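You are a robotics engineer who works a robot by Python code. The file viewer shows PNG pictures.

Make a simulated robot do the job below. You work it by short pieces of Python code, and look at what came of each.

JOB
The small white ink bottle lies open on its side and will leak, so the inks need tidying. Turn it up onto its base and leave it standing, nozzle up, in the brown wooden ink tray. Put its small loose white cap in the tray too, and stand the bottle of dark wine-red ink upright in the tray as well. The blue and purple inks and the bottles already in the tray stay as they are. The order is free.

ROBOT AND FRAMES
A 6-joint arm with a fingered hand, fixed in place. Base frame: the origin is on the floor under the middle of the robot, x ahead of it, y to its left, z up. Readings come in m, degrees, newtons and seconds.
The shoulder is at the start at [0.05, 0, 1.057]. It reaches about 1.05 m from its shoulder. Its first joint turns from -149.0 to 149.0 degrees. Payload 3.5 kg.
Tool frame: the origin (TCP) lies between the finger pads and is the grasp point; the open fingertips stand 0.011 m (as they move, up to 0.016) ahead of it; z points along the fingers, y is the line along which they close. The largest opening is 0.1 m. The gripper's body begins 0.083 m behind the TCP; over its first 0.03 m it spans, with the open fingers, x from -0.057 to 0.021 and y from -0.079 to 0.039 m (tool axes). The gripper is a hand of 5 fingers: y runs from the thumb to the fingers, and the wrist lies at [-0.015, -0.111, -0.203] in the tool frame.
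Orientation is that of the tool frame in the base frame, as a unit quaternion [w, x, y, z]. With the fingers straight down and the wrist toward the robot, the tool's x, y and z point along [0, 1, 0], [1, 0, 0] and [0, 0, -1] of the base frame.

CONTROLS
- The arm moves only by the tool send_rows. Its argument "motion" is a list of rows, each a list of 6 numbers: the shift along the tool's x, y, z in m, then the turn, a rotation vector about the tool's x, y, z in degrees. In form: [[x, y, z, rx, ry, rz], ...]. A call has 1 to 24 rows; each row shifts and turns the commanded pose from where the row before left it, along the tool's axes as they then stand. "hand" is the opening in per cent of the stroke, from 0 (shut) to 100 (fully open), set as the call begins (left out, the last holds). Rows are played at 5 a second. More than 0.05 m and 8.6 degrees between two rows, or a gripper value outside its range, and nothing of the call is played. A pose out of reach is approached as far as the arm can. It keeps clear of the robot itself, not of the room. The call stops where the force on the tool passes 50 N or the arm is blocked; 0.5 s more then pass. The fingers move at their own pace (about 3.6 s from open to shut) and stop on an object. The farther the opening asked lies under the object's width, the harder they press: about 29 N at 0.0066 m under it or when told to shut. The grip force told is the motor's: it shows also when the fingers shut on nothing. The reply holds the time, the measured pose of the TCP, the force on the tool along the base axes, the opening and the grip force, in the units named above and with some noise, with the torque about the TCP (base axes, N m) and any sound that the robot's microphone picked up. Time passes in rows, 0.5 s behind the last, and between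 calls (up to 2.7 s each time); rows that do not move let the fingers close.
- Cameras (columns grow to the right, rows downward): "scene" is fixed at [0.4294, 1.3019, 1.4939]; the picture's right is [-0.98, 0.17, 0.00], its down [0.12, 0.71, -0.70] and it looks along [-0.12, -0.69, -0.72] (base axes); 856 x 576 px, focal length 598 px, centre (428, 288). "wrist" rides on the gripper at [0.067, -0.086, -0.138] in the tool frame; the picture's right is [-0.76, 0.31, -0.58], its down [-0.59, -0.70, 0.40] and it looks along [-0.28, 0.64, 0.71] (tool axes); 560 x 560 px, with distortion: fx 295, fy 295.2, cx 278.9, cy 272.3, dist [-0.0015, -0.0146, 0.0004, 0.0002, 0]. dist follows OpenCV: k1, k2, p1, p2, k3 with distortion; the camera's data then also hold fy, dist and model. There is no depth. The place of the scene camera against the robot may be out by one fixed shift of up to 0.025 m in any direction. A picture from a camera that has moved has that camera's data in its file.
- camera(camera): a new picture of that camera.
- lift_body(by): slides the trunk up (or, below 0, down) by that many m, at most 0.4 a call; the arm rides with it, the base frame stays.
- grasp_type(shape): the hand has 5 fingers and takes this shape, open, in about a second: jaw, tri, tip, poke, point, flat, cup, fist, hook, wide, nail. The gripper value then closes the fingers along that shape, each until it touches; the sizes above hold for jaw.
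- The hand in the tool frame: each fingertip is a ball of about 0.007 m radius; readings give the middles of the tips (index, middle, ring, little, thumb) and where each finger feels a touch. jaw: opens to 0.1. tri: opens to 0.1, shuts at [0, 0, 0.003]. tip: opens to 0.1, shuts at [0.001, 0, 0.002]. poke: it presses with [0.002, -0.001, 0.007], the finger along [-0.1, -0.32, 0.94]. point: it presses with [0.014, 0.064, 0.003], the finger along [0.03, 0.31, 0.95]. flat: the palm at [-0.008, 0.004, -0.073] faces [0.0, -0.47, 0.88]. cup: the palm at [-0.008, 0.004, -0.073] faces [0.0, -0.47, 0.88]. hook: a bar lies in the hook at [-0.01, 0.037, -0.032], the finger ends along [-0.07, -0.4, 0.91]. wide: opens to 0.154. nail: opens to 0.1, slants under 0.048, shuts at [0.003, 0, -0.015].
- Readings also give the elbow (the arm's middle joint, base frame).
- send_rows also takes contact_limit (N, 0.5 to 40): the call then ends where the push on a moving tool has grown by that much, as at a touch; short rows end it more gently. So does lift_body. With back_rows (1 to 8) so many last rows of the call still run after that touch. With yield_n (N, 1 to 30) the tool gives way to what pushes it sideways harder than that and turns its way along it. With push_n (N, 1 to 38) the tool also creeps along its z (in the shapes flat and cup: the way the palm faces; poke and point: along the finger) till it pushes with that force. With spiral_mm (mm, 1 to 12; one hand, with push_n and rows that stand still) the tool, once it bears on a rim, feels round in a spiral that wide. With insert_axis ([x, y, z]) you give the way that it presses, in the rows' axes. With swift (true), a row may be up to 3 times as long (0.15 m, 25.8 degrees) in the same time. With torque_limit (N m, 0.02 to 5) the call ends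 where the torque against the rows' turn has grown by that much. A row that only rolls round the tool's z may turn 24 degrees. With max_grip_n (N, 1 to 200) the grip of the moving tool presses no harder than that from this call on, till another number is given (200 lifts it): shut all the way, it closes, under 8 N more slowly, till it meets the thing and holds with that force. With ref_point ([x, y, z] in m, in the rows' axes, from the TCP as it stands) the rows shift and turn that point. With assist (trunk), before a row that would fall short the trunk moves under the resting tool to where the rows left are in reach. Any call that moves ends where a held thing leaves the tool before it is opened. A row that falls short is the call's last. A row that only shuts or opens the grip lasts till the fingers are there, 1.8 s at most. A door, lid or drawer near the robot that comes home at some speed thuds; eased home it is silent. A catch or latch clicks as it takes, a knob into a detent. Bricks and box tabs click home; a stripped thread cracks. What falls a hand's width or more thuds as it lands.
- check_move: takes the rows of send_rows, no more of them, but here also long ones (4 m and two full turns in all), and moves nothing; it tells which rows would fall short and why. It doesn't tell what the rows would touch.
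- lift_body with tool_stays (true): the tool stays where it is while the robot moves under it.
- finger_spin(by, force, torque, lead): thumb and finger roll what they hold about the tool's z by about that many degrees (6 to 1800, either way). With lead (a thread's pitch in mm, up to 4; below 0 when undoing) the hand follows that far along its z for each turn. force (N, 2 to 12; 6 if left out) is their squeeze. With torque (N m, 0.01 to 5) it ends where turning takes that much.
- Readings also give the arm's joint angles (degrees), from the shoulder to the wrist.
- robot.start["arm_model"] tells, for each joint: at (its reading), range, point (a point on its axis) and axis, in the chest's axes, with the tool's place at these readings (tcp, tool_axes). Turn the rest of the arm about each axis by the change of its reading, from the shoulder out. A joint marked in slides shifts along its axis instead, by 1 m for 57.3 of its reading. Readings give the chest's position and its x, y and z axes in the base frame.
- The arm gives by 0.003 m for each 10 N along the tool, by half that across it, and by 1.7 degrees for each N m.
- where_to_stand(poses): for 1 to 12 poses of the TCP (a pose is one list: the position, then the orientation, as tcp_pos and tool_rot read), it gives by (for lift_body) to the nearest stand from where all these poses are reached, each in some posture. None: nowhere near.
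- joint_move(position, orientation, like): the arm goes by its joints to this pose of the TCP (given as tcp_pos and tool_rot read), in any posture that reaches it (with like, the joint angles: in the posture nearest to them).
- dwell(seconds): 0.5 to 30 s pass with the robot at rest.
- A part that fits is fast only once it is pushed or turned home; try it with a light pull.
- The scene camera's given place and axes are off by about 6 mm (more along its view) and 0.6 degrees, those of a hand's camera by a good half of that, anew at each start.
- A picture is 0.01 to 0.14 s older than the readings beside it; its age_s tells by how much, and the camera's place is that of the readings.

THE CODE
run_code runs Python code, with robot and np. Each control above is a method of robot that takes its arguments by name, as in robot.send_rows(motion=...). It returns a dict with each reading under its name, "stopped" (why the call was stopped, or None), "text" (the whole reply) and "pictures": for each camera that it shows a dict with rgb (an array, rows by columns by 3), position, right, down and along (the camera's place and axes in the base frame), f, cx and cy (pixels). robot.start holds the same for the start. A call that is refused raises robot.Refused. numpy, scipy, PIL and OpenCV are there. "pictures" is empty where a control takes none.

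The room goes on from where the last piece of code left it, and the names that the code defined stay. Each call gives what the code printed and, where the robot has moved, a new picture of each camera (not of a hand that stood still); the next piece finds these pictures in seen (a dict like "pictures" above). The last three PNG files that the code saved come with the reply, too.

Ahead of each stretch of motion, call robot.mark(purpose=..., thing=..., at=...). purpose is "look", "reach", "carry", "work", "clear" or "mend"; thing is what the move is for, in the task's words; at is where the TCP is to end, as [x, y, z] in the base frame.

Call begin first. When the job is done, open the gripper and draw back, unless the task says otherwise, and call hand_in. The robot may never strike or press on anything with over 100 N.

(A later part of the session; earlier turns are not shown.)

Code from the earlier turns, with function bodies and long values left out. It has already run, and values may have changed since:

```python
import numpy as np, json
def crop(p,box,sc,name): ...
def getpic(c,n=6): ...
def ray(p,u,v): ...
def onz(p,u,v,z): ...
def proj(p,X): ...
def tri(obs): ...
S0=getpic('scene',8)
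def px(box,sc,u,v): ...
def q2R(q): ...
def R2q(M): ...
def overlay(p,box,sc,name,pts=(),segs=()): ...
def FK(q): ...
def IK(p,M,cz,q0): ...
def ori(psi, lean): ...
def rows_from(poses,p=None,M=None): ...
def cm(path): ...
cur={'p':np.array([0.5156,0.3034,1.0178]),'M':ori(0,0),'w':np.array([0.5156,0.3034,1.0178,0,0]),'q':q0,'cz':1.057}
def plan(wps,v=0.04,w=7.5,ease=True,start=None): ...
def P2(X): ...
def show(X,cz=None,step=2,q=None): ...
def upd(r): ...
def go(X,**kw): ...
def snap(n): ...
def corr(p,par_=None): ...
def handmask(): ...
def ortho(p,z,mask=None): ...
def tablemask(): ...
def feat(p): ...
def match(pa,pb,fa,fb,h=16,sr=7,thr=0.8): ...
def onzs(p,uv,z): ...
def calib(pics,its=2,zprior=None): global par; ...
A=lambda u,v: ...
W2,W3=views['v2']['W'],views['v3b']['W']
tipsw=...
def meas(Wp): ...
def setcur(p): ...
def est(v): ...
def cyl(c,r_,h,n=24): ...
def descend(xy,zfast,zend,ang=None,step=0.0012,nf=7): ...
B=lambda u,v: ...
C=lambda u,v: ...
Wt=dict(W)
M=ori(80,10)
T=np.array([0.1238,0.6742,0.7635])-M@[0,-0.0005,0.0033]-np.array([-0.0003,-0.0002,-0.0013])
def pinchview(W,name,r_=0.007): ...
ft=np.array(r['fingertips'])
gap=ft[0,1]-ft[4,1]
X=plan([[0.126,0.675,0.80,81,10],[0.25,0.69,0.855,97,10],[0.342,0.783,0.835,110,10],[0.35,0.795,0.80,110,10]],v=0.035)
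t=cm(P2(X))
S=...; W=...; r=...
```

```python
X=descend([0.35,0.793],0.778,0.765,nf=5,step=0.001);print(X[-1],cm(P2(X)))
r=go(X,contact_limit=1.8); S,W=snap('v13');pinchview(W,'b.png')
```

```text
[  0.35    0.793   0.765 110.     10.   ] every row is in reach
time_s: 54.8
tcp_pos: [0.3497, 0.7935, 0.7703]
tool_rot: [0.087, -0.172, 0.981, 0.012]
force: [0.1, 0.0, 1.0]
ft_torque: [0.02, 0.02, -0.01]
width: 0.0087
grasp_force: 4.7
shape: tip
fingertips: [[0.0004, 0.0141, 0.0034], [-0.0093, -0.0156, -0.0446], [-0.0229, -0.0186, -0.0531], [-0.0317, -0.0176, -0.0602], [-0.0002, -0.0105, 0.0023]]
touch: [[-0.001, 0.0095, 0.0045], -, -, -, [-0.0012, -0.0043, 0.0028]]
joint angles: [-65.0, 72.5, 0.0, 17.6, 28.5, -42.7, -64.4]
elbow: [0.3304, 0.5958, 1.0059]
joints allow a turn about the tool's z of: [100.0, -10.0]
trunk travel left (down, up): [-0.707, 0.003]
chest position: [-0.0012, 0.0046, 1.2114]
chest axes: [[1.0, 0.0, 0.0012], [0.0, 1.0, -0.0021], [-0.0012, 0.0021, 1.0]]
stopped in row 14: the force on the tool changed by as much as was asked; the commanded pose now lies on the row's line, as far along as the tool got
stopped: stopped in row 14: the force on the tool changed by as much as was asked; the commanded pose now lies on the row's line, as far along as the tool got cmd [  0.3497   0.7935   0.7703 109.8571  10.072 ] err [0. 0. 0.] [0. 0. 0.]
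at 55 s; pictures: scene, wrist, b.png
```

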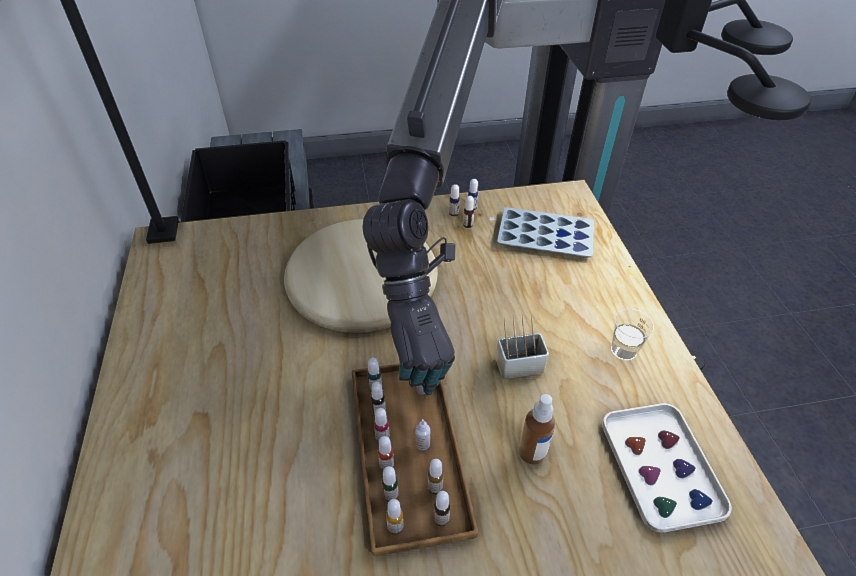

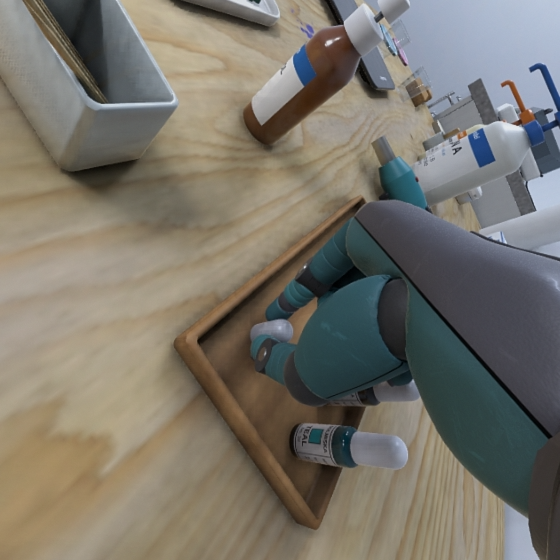

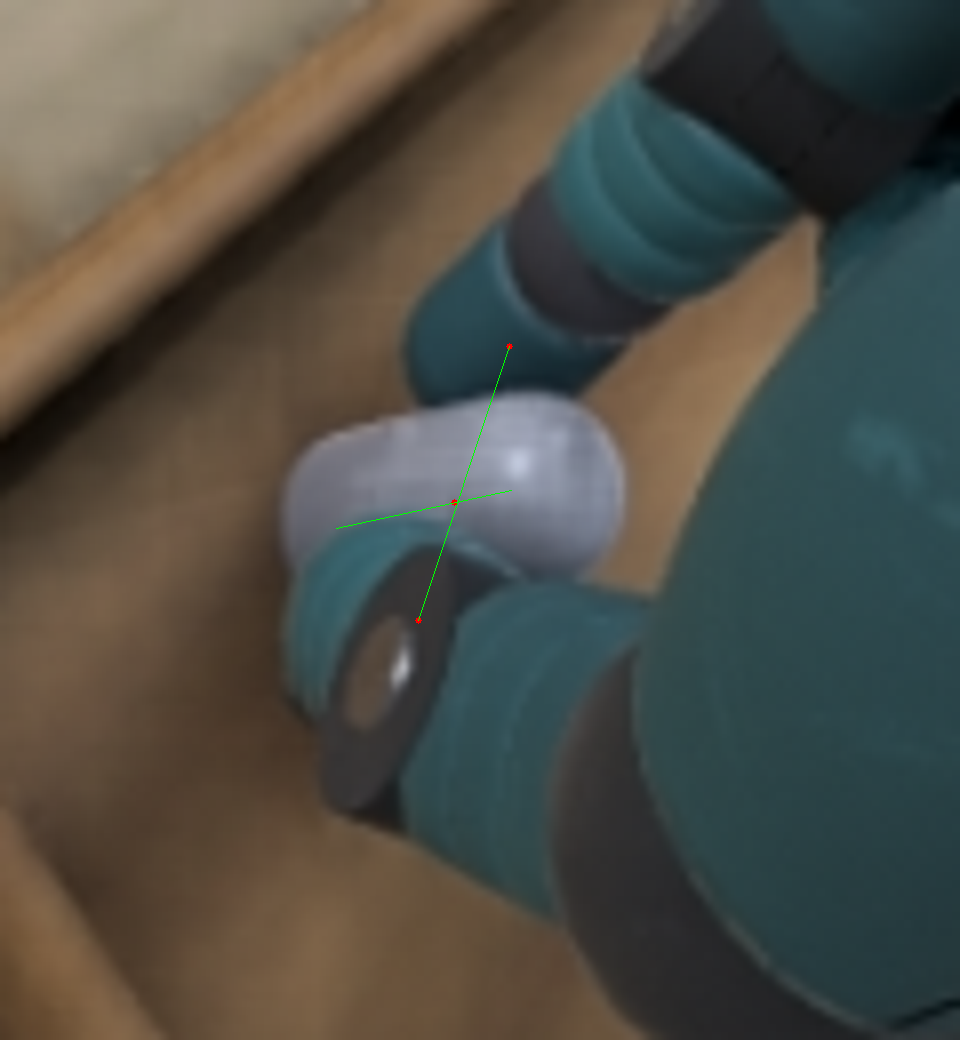

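```python
C=lambda u,v:px((440,170),16,u,v)
print('red dome',tri([(S0,*C(482,472)),(W2,10,532)]),onz(S0,*C(482,472),0.808),'purple',onz(S0,*C(243,290),0.808),'blue',onz(S0,*C(546,200),0.808))
robot.mark(purpose='clear',thing='small loose white cap',at=[0.348,0.79,0.82])
r=go(np.array([cur['w']]*5),hand=30)
ft=np.array(r['fingertips']);gap=ft[0,1]-ft[4,1]
if gap>0.037:
    X=plan([[0.3485,0.792,0.815,110,10],[0.31,0.68,0.875,132,12],[0.24,0.50,0.88,168,15],[0.213,0.449,0.86,180,15]],v=0.04);show(X)
    t=cm(P2(X)+P2(np.array([[0.197,0.433,0.803,180,15]])));print(t)
    if t.startswith('every'):
        robot.mark(purpose='reach',thing='bottle of dark wine-red ink',at=[0.197,0.433,0.804])
        r=go(X);S,W=snap('v14');crop(W,(110,230,330,450),5,'a.png');crop(S,(350,345,480,490),6,'b.png');overlay(S,(430,140,510,235),10,'c.png',tipsw(r))
```

```text
red dome (array([0.1979, 0.4361, 0.8135]), [np.float64(1.7944370049002698e-05), np.float64(1.7944370049055695e-05)]) [0.196  0.4291 0.808 ] purple [0.2162 0.3895 0.808 ] blue [0.1765 0.3781 0.808 ]
time_s: 56.3
tcp_pos: [0.3494, 0.7934, 0.771]
tool_rot: [0.09, -0.172, 0.981, 0.015]
force: [-0.7, 0.2, 0.0]
mean force: [-0.03, 0.17, 0.07]
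ft_torque: [0.0, 0.02, 0.03]
width: 0.027
grasp_force: 0.1
shape: tip
fingertips: [[0.0004, 0.0225, 0.0037], [-0.0083, -0.0118, -0.0338], [-0.0243, -0.0167, -0.0457], [-0.0328, -0.0171, -0.0537], [-0.0007, -0.0223, 0.0033]]
joint angles: [-64.9, 72.4, 0.0, 17.6, 28.9, -42.1, -64.9]
elbow: [0.3269, 0.5946, 1.004]
joints allow a turn about the tool's z of: [100.0, -10.0]
trunk travel left (down, up): [-0.707, 0.003]
chest position: [-0.0011, 0.0047, 1.2114]
chest axes: [[1.0, 0.0, 0.0012], [0.0, 1.0, -0.0022], [-0.0012, 0.0022, 1.0]]
stopped: None cmd [  0.3497   0.7935   0.7703 109.8571  10.072 ] err [-0.0003 -0.0001  0.0007] [ 0.0819 -0.3963 -0.0395]
0 [  0.35    0.793   0.786 109.874  10.024] [-65.  73.   0.  17.  28. -43. -64.] wrist [0.368 0.682 0.989] cam [0.294 0.682 0.91 ]
2 [  0.339   0.767   0.846 114.865  10.44 ] [-64.  77.   0.  15.  29. -49. -68.] wrist [0.366 0.657 1.048] cam [0.293 0.65  0.969]
4 [  0.316   0.697   0.873 128.708  11.708] [-62.  78.   0.  12.  35. -58. -84.] wrist [0.365 0.593 1.075] cam [0.297 0.571 0.994]
6 [  0.289   0.622   0.878 143.23   13.167] [ -60.   78.    0.    9.   39.  -66. -100.] wrist [0.359 0.531 1.079] cam [0.3   0.493 0.997]
8 [  0.261   0.549   0.88  157.774  14.593] [ -58.   77.    0.    5.   41.  -74. -115.] wrist [0.35  0.473 1.08 ] cam [0.303 0.424 0.996]
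10 [  0.23    0.48    0.876 172.588  15.   ] [ -56.   75.    0.    3.   39.  -83. -129.] wrist [0.335 0.428 1.076] cam [0.302 0.369 0.992]
12 [  0.213   0.449   0.86  180.     15.   ] [ -56.   73.    0.    2.   38.  -86. -136.] wrist [0.324 0.411 1.06 ] cam [0.299 0.349 0.976]
every row is in reach
time_s: 59.4
tcp_pos: [0.2119, 0.4481, 0.8595]
tool_rot: [0.093, -0.7, 0.702, 0.093]
force: [-0.1, -0.3, -0.1]
ft_torque: [0.02, 0.01, -0.01]
width: 0.0257
grasp_force: 0.1
shape: tip
fingertips: [[0.0004, 0.0225, 0.0037], [-0.0087, -0.0121, -0.0322], [-0.0236, -0.0172, -0.0397], [-0.0331, -0.0159, -0.0488], [-0.0007, -0.0223, 0.0033]]
joint angles: [-56.1, 72.9, 0.0, 2.0, 38.2, -85.8, -136.4]
elbow: [0.2683, 0.3294, 1.0917]
joints allow a turn about the tool's z of: [20.0, -50.0]
trunk travel left (down, up): [-0.707, 0.003]
chest position: [-0.0023, 0.0015, 1.2119]
chest axes: [[1.0, 0.0, 0.0013], [0.0, 1.0, -0.0016], [-0.0013, 0.0016, 1.0]]
stopped: None cmd [  0.213   0.449   0.86  180.     15.   ] err [-0.0011 -0.0009 -0.0005] [ 0.0212 -0.1143  0.1607]
at 59 s; pictures: scene, wrist, a.png, b.png, c.png
```

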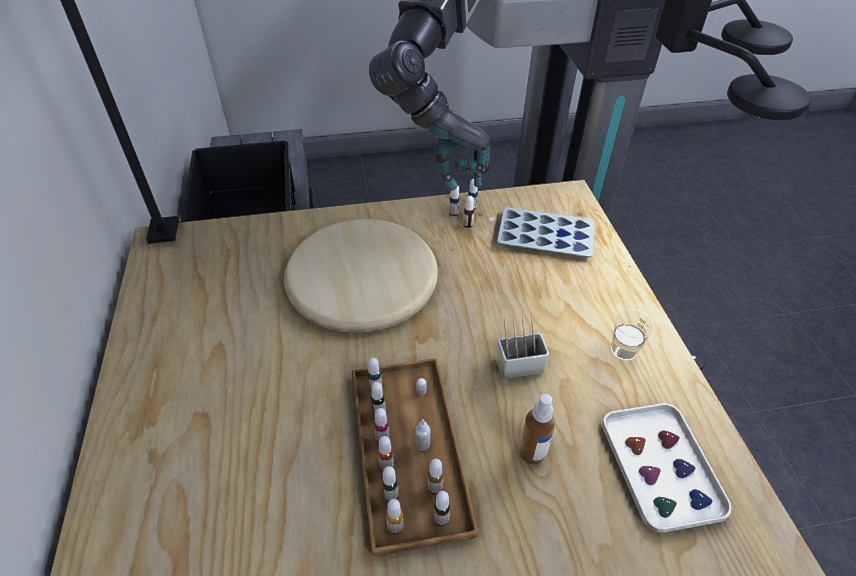

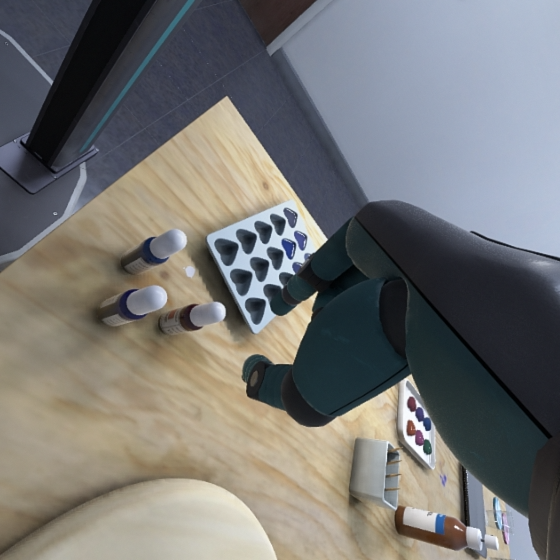

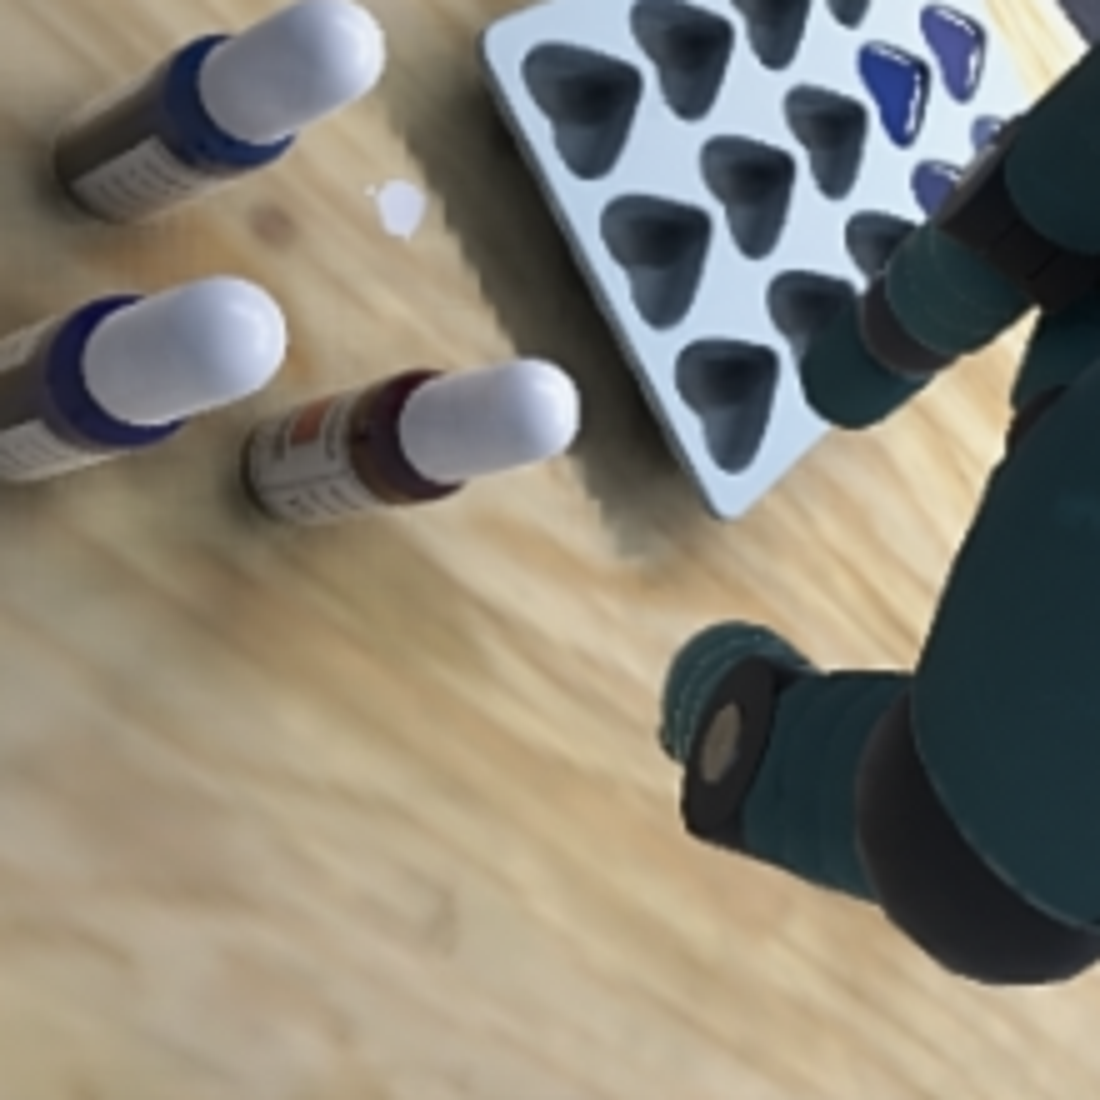

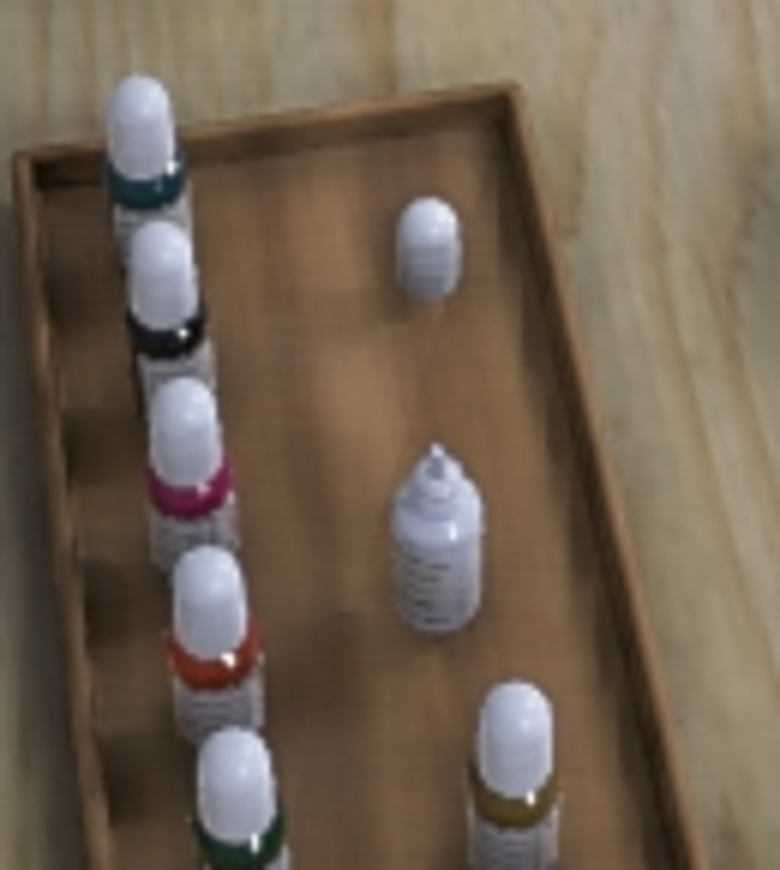

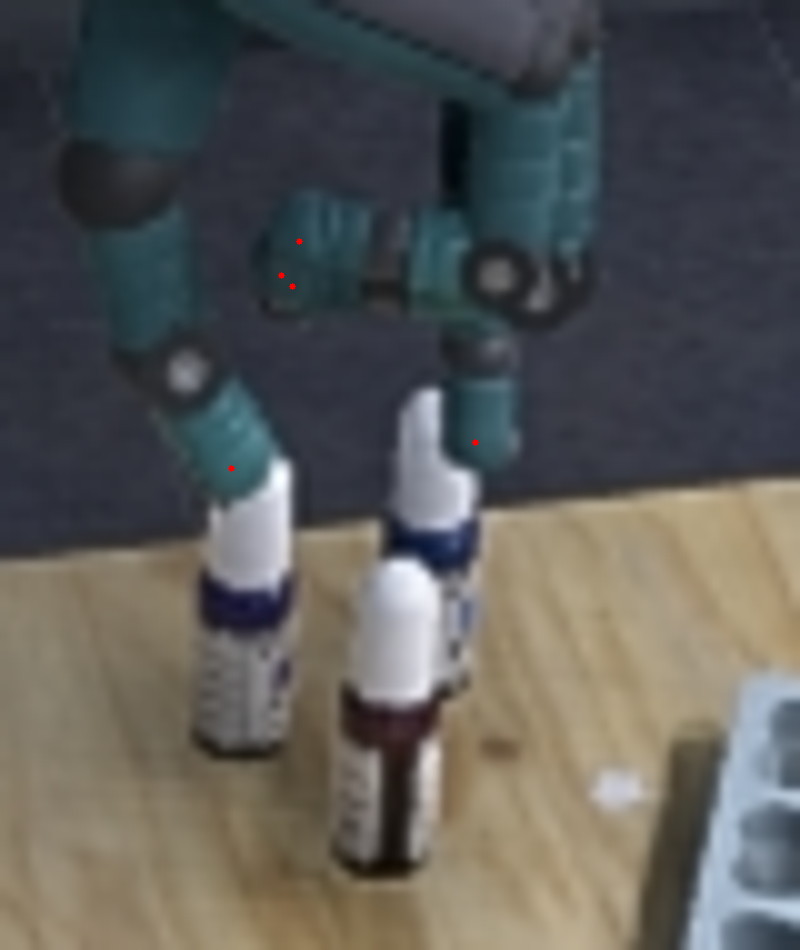

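```python
B=lambda u,v:px((110,230),5,u,v);C=lambda u,v:px((430,140),10,u,v)
print('dome',tri([(W,*B(526,411)),(S,*C(401,597))]),'base',tri([(W,*B(298,466)),(S,*C(380,845))]))
print(onz(W,*B(298,466),0.75),onz(S,*C(380,845),0.75))
for z in (0.806,0.808,0.810): print(onz(W,*B(526,411),z))
print('tcp by cam',W['position']-q2R(r['tool_rot'])@Wt['position'], 'blot',onz(W,*B(400,208),0.75),onz(S,*C(618,788),0.75))
b=onz(W,*B(298,466),0.75)
overlay(W,(150,290,240,345),10,'a.png',[b+[0,0,0.058]],cyl(b,0.0105,0.036)+cyl(b+[0,0,0.04],0.008,0.018))
```

```text
dome (array([0.1991, 0.4346, 0.8107]), [np.float64(0.0019702594927231555), np.float64(0.0019702594927231616)]) base (array([0.1999, 0.4344, 0.7516]), [np.float64(0.0015789778543756918), np.float64(0.001578977854375664)])
[0.201  0.4349 0.75  ] [0.1978 0.4317 0.75  ]
[0.1986 0.4368 0.806 ]
[0.1998 0.4358 0.808 ]
[0.201  0.4347 0.81  ]
tcp by cam [0.2127 0.4488 0.859 ] blot [0.1517 0.4239 0.75  ] [0.1481 0.4229 0.75  ]
at 59 s; pictures: a.png
```

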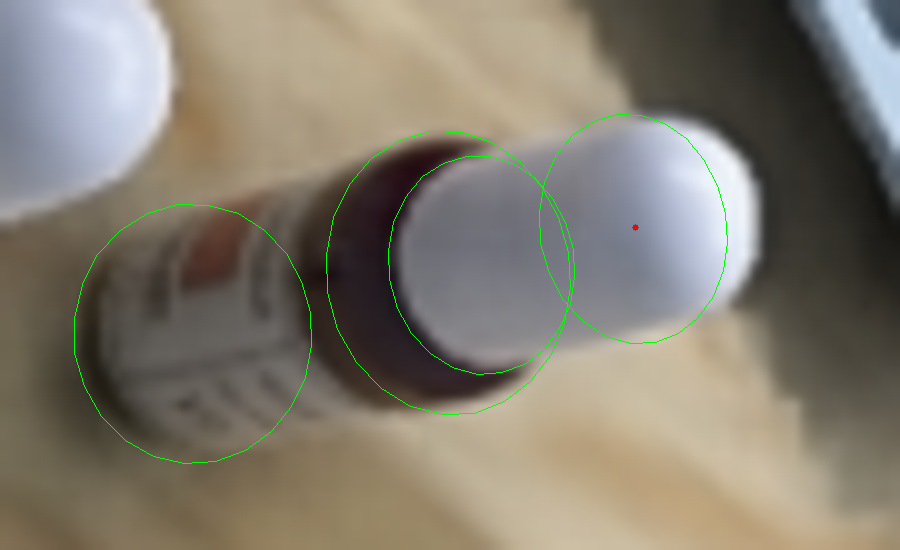

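```python
M=ori(180,15);T=np.array([0.2005,0.4350,0.8015])-M@[0,0.0005,0.0033]-np.array([-0.0004,-0.0003,-0.0008]);print(T)
X=plan([[T[0]+0.001,T[1]+0.001,0.832,180,15],[*T,180,15]],v=0.015);print(len(X),cm(P2(X)))
r=go(X); S,W=snap('v15');pinchview(W,'a.png');overlay(S,(430,150,510,240),10,'c.png',tipsw(r))
```

```text
[0.2014 0.4344 0.8055]
6 every row is in reach
time_s: 60.9
tcp_pos: [0.2011, 0.4336, 0.8057]
tool_rot: [0.092, -0.7, 0.702, 0.093]
force: [-0.7, 0.2, -0.1]
ft_torque: [0.01, 0.01, -0.01]
width: 0.0257
grasp_force: 0.1
shape: tip
fingertips: [[0.0004, 0.0225, 0.0037], [-0.0087, -0.0121, -0.0322], [-0.0236, -0.0172, -0.0397], [-0.0331, -0.0159, -0.0488], [-0.0007, -0.0223, 0.0033]]
joint angles: [-56.2, 66.4, 0.0, 2.1, 38.7, -80.8, -140.2]
elbow: [0.2632, 0.3205, 1.048]
joints allow a turn about the tool's z of: [20.0, -50.0]
trunk travel left (down, up): [-0.707, 0.003]
chest position: [-0.0023, 0.0014, 1.2119]
chest axes: [[1.0, 0.0, 0.0013], [0.0, 1.0, -0.0016], [-0.0013, 0.0016, 1.0]]
stopped: None cmd [  0.2014   0.4344   0.8055 180.      15.    ] err [-0.0003 -0.0008  0.0002] [-0.0592 -0.034   0.1713]
at 61 s; pictures: scene, wrist, a.png, c.png
```

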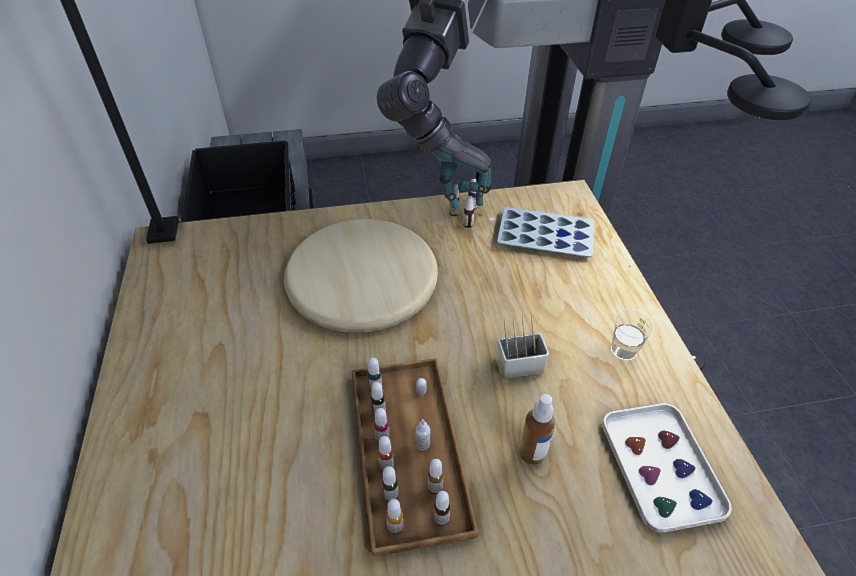

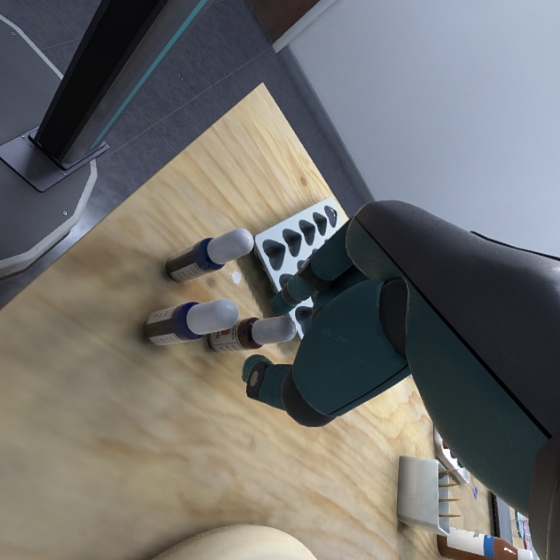

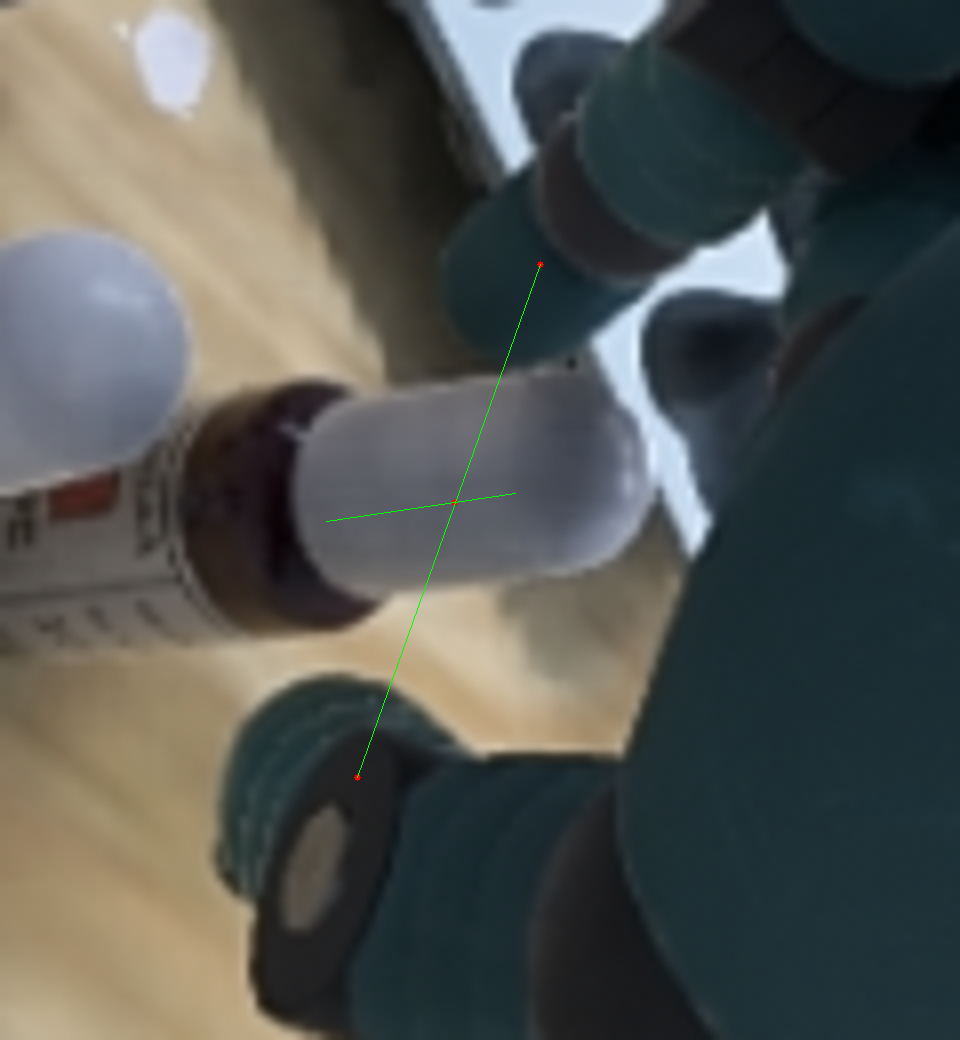

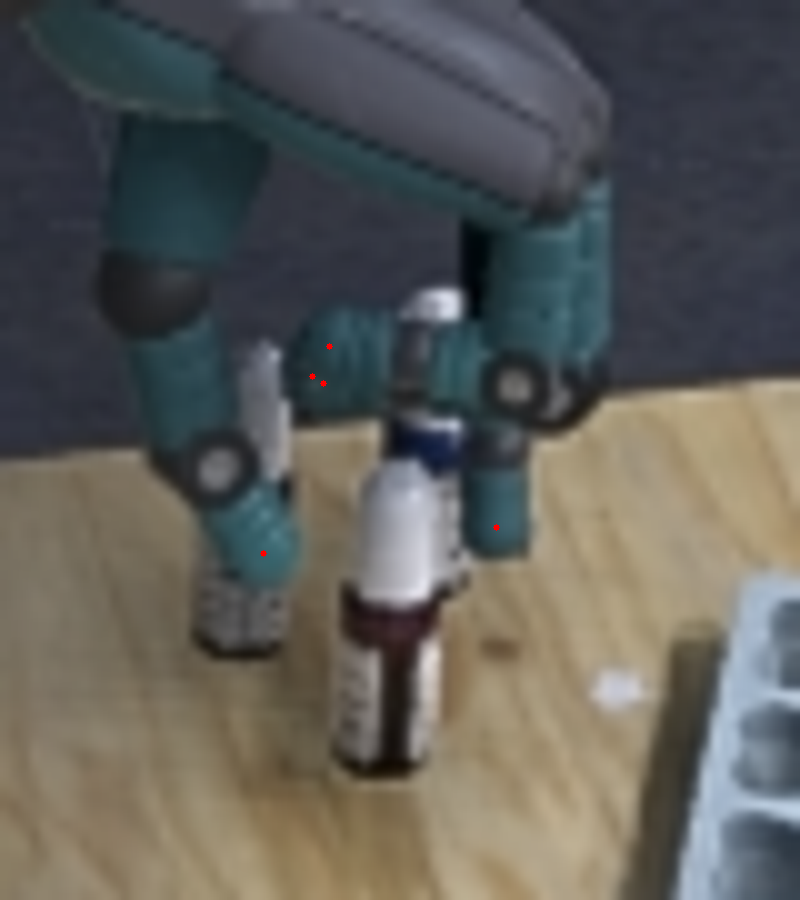

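```python
r=go(np.array([cur['w']]*5),hand=0,max_grip_n=6)
S,W=snap('v16');pinchview(W,'a.png');overlay(S,(430,150,510,240),10,'c.png',tipsw(r))
```

```text
time_s: 63.4
tcp_pos: [0.2011, 0.4335, 0.8058]
tool_rot: [0.092, -0.7, 0.702, 0.093]
force: [-0.3, 0.6, -0.5]
mean force: [-0.07, -0.06, 0.05]
ft_torque: [-0.03, 0.01, -0.03]
width: 0.0181
grasp_force: 4.2
shape: tip
fingertips: [[-0.0002, 0.0166, 0.0023], [-0.0079, -0.014, -0.0415], [-0.0231, -0.0181, -0.0493], [-0.032, -0.0166, -0.057], [-0.0002, -0.0086, 0.0026]]
touch: [[-0.0013, 0.0119, 0.0041], -, -, -, [-0.0012, -0.0027, 0.0034]]
joint angles: [-56.2, 66.5, 0.0, 2.1, 38.7, -80.8, -140.2]
elbow: [0.2632, 0.3205, 1.048]
joints allow a turn about the tool's z of: [20.0, -50.0]
trunk travel left (down, up): [-0.707, 0.003]
chest position: [-0.0023, 0.0014, 1.2119]
chest axes: [[1.0, 0.0, 0.0014], [0.0, 1.0, -0.0016], [-0.0014, 0.0016, 1.0]]
stopped: None cmd [  0.2014   0.4344   0.8055 180.      15.    ] err [-0.0003 -0.0009  0.0003] [-0.0592 -0.034   0.1713]
at 63 s; pictures: scene, wrist, a.png, c.png
```

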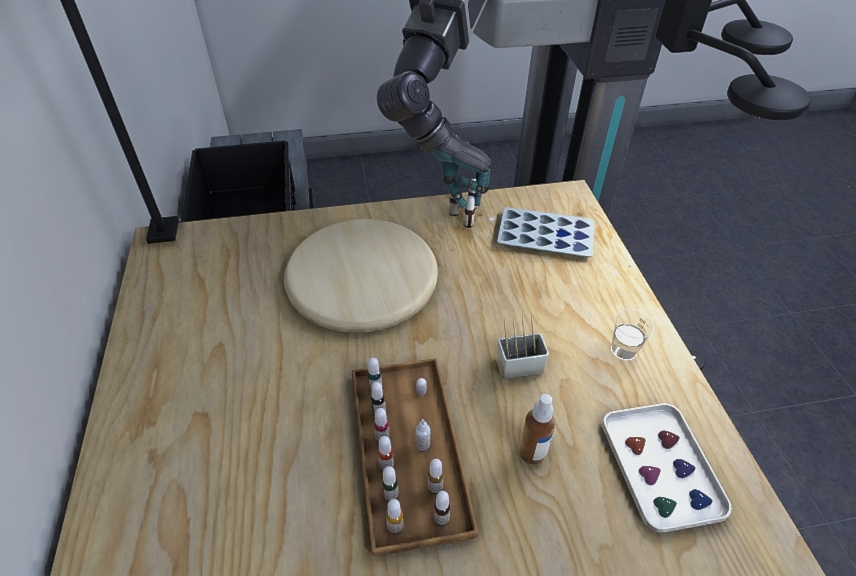

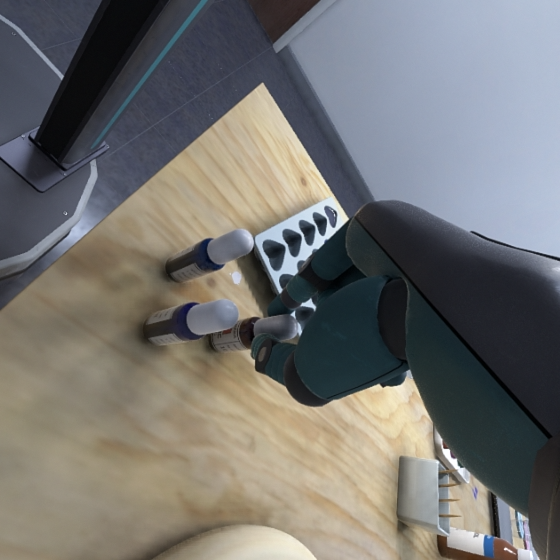

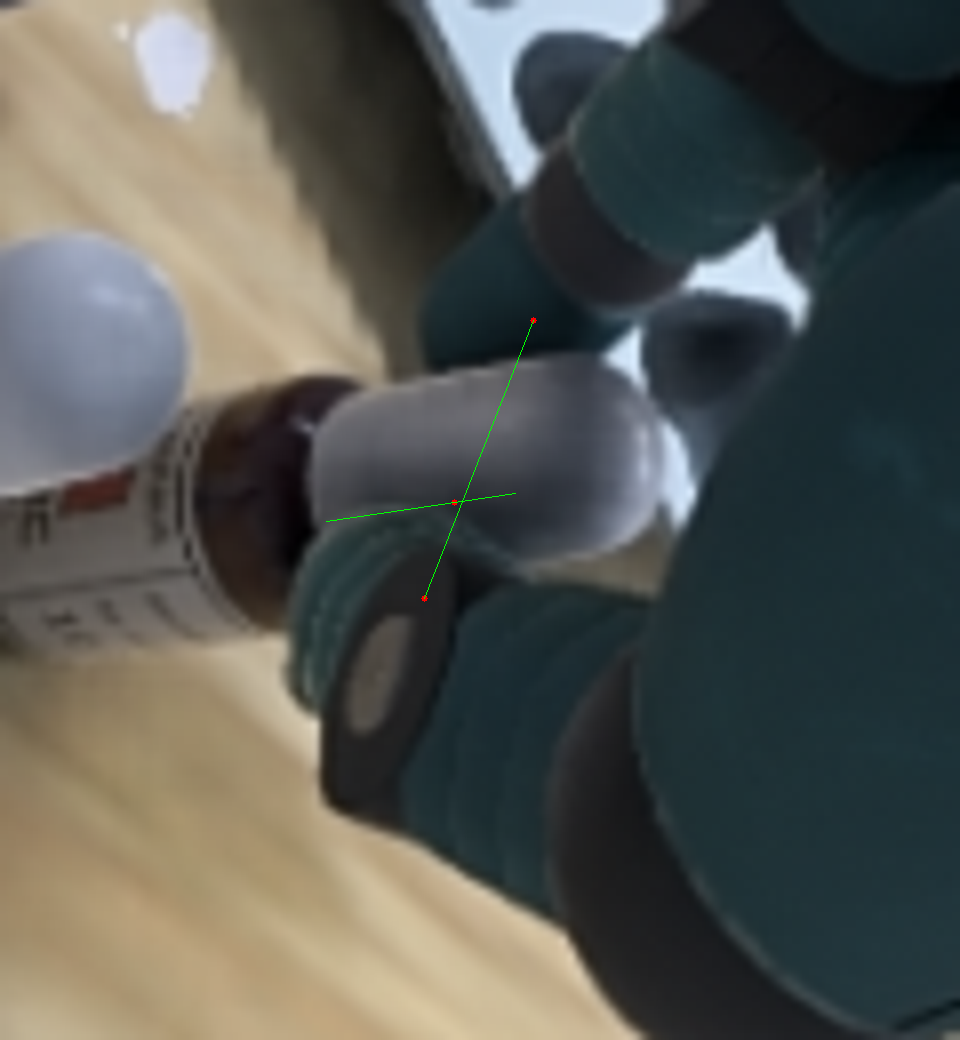

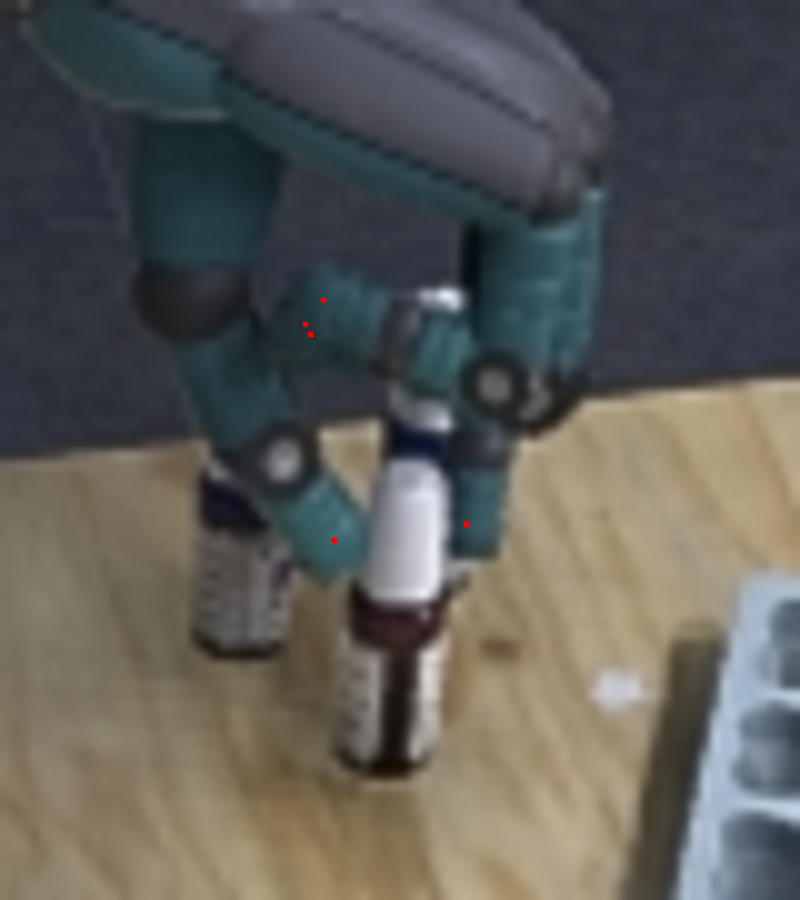

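```python
X=plan([[0.202,0.442,0.845,179,15],[0.24,0.53,0.89,160,15],[0.335,0.75,0.89,110,15],[0.367,0.826,0.85,92,15]],v=0.04,w=7);show(X)
t=cm(P2(X)+P2(np.array([[0.367,0.828,0.803,92,15]])));print(t)
if t.startswith('every'):
    robot.mark(purpose='carry',thing='bottle of dark wine-red ink',at=[0.367,0.828,0.809])
    r=go(X);S,W=snap('v17');crop(W,(150,250,350,450),5,'a.png');overlay(S,(360,330,480,470),7,'c.png',tipsw(r))
```

```text
0 [  0.201   0.436   0.821 179.854  15.   ] [ -57.   68.    0.    2.   38.  -82. -139.] wrist [0.312 0.397 1.021] cam [0.287 0.335 0.937]
2 [  0.214   0.473   0.873 172.682  15.   ] [ -58.   74.    0.    2.   40.  -82. -129.] wrist [0.319 0.421 1.073] cam [0.286 0.362 0.989]
4 [  0.241   0.533   0.89  159.234  15.   ] [ -59.   77.    0.    4.   41.  -75. -116.] wrist [0.332 0.459 1.09 ] cam [0.286 0.409 1.006]
6 [  0.268   0.594   0.89  145.788  15.   ] [ -60.   78.    0.    6.   40.  -66. -103.] wrist [0.338 0.5   1.09 ] cam [0.282 0.462 1.006]
8 [  0.293   0.653   0.89  132.341  15.   ] [-62.  79.   0.   9.  36. -57. -89.] wrist [0.34  0.545 1.09 ] cam [0.277 0.522 1.006]
10 [  0.319   0.712   0.89  118.894  15.   ] [-64.  80.   0.  11.  29. -50. -73.] wrist [0.339 0.596 1.09 ] cam [0.272 0.588 1.006]
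12 [  0.343   0.769   0.886 105.447  15.   ] [-66.  80.   0.  14.  18. -44. -53.] wrist [0.336 0.652 1.086] cam [0.269 0.66  1.002]
14 [ 0.363  0.817  0.857 94.241 15.   ] [-68.  78.   0.  17.   7. -39. -35.] wrist [0.333 0.703 1.056] cam [0.269 0.723 0.972]
15 [ 0.367  0.826  0.85  92.    15.   ] [-68.  78.   0.  17.   5. -39. -31.] wrist [0.333 0.714 1.05 ] cam [0.27  0.737 0.966]
every row is in reach
time_s: 67.0
tcp_pos: [0.3665, 0.8267, 0.8507]
tool_rot: [0.129, -0.019, 0.992, 0.002]
force: [-0.5, -0.1, -1.3]
ft_torque: [-0.02, 0.01, -0.01]
width: 0.0159
grasp_force: 5.9
shape: tip
fingertips: [[0.0011, 0.015, 0.003], [-0.0083, -0.016, -0.049], [-0.0227, -0.0184, -0.0547], [-0.0318, -0.017, -0.0618], [-0.0005, -0.0081, 0.0029]]
touch: [[-0.0006, 0.0116, 0.0037], -, -, -, [-0.0013, -0.0036, 0.0031]]
joint angles: [-68.2, 78.3, 0.0, 17.4, 5.5, -39.0, -32.0]
elbow: [0.2988, 0.6212, 1.0744]
joints allow a turn about the tool's z of: [70.0, -20.0]
trunk travel left (down, up): [-0.707, 0.003]
chest position: [-0.001, 0.0032, 1.2119]
chest axes: [[1.0, 0.0, 0.0012], [0.0, 1.0, -0.0025], [-0.0012, 0.0025, 1.0]]
stopped: None cmd [ 0.367  0.826  0.85  92.    15.   ] err [-0.0005  0.0007  0.0007] [ 0.0034  0.1826 -0.195 ]
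at 67 s; pictures: scene, wrist, a.png, c.png
```

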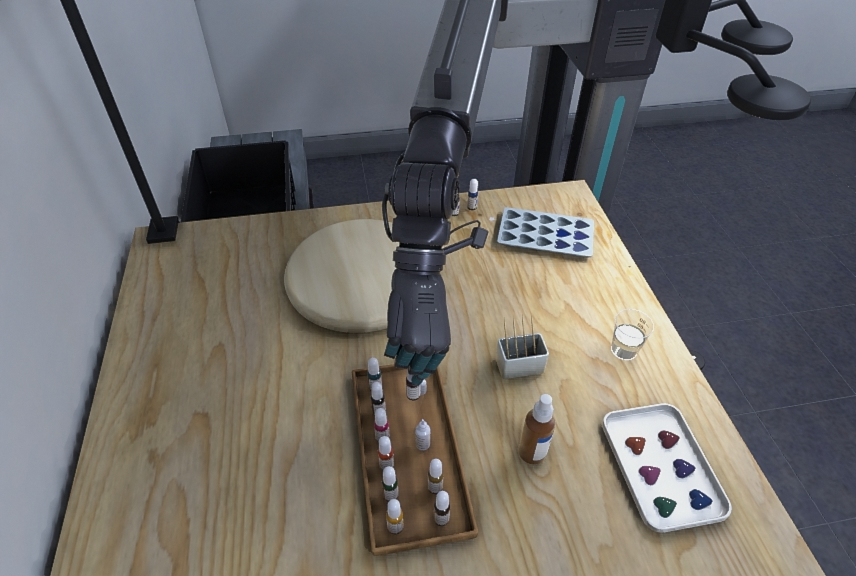

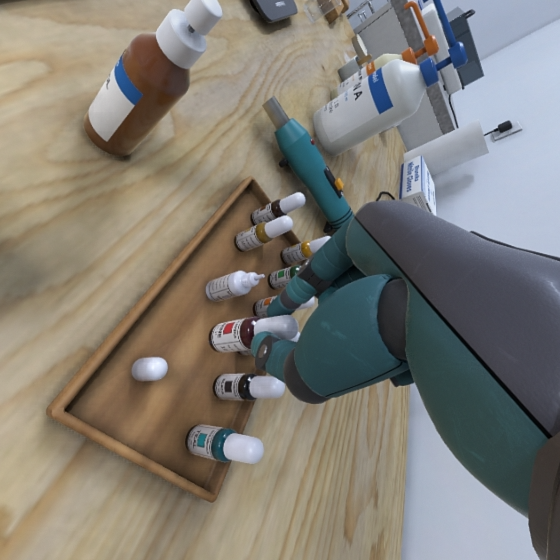

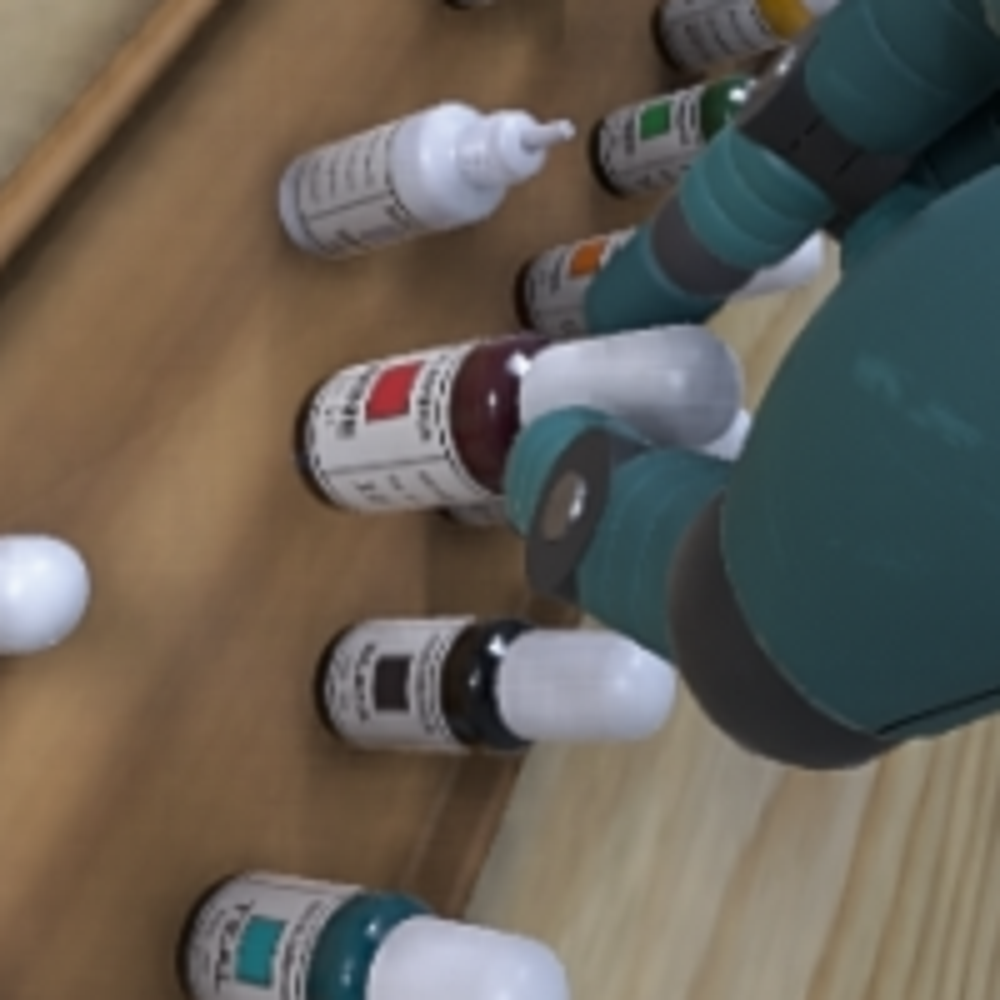

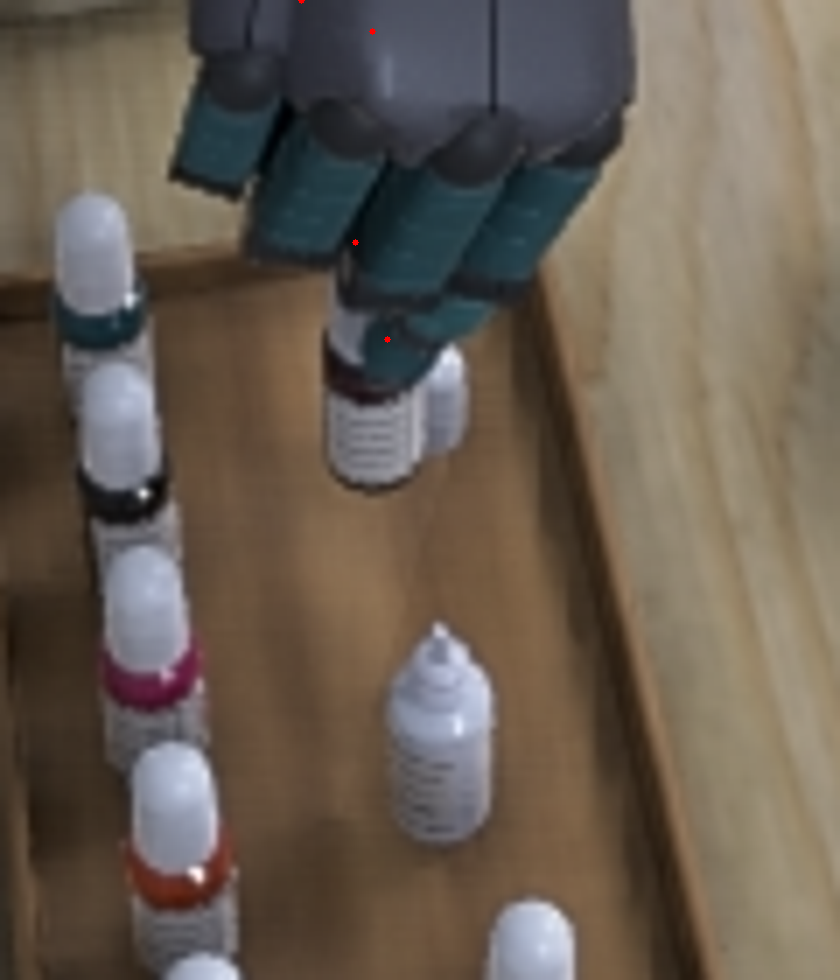

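```python
print('nozzle',tri([(W,263.5,275.3),(S,422.3,419)]))
X=descend([0.366,0.827],0.8165,0.803,nf=6,step=0.001);print(X[-1],cm(P2(X)))
r=go(X,contact_limit=2); S,W=snap('v18');crop(W,(130,230,350,450),5,'a.png');overlay(S,(360,330,480,470),7,'c.png',tipsw(r))
```

```text
nozzle (array([0.3636, 0.8837, 0.8139]), [np.float64(0.0006414572060248925), np.float64(0.0006414572060249905)])
[ 0.366   0.827   0.8035 92.     15.    ] every row is in reach
time_s: 71.3
tcp_pos: [0.3657, 0.8261, 0.8097]
tool_rot: [0.13, -0.02, 0.991, 0.003]
force: [0.8, 0.0, 1.3]
ft_torque: [0.0, 0.01, -0.05]
width: 0.0157
grasp_force: 5.7
shape: tip
fingertips: [[0.0011, 0.015, 0.003], [-0.0083, -0.016, -0.049], [-0.0227, -0.0184, -0.0547], [-0.0318, -0.017, -0.0618], [-0.0005, -0.0081, 0.0029]]
touch: [[-0.0014, 0.011, 0.0049], -, -, -, [-0.0004, -0.0032, 0.0031]]
joint angles: [-68.3, 75.2, 0.0, 17.9, 5.8, -35.8, -32.5]
elbow: [0.2998, 0.6227, 1.034]
joints allow a turn about the tool's z of: [60.0, -20.0]
trunk travel left (down, up): [-0.707, 0.003]
chest position: [-0.0012, 0.0029, 1.2119]
chest axes: [[1.0, 0.0, 0.0013], [0.0, 1.0, -0.0022], [-0.0013, 0.0022, 1.0]]
stopped in row 18: the force on the tool changed by as much as was asked; the commanded pose now lies on the row's line, as far along as the tool got
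stopped: stopped in row 18: the force on the tool changed by as much as was asked; the commanded pose now lies on the row's line, as far along as the tool got cmd [ 0.3657  0.8261  0.8097 92.3179 14.9477] err [0. 0. 0.] [0. 0. 0.]
at 71 s; pictures: scene, wrist, a.png, c.png
```

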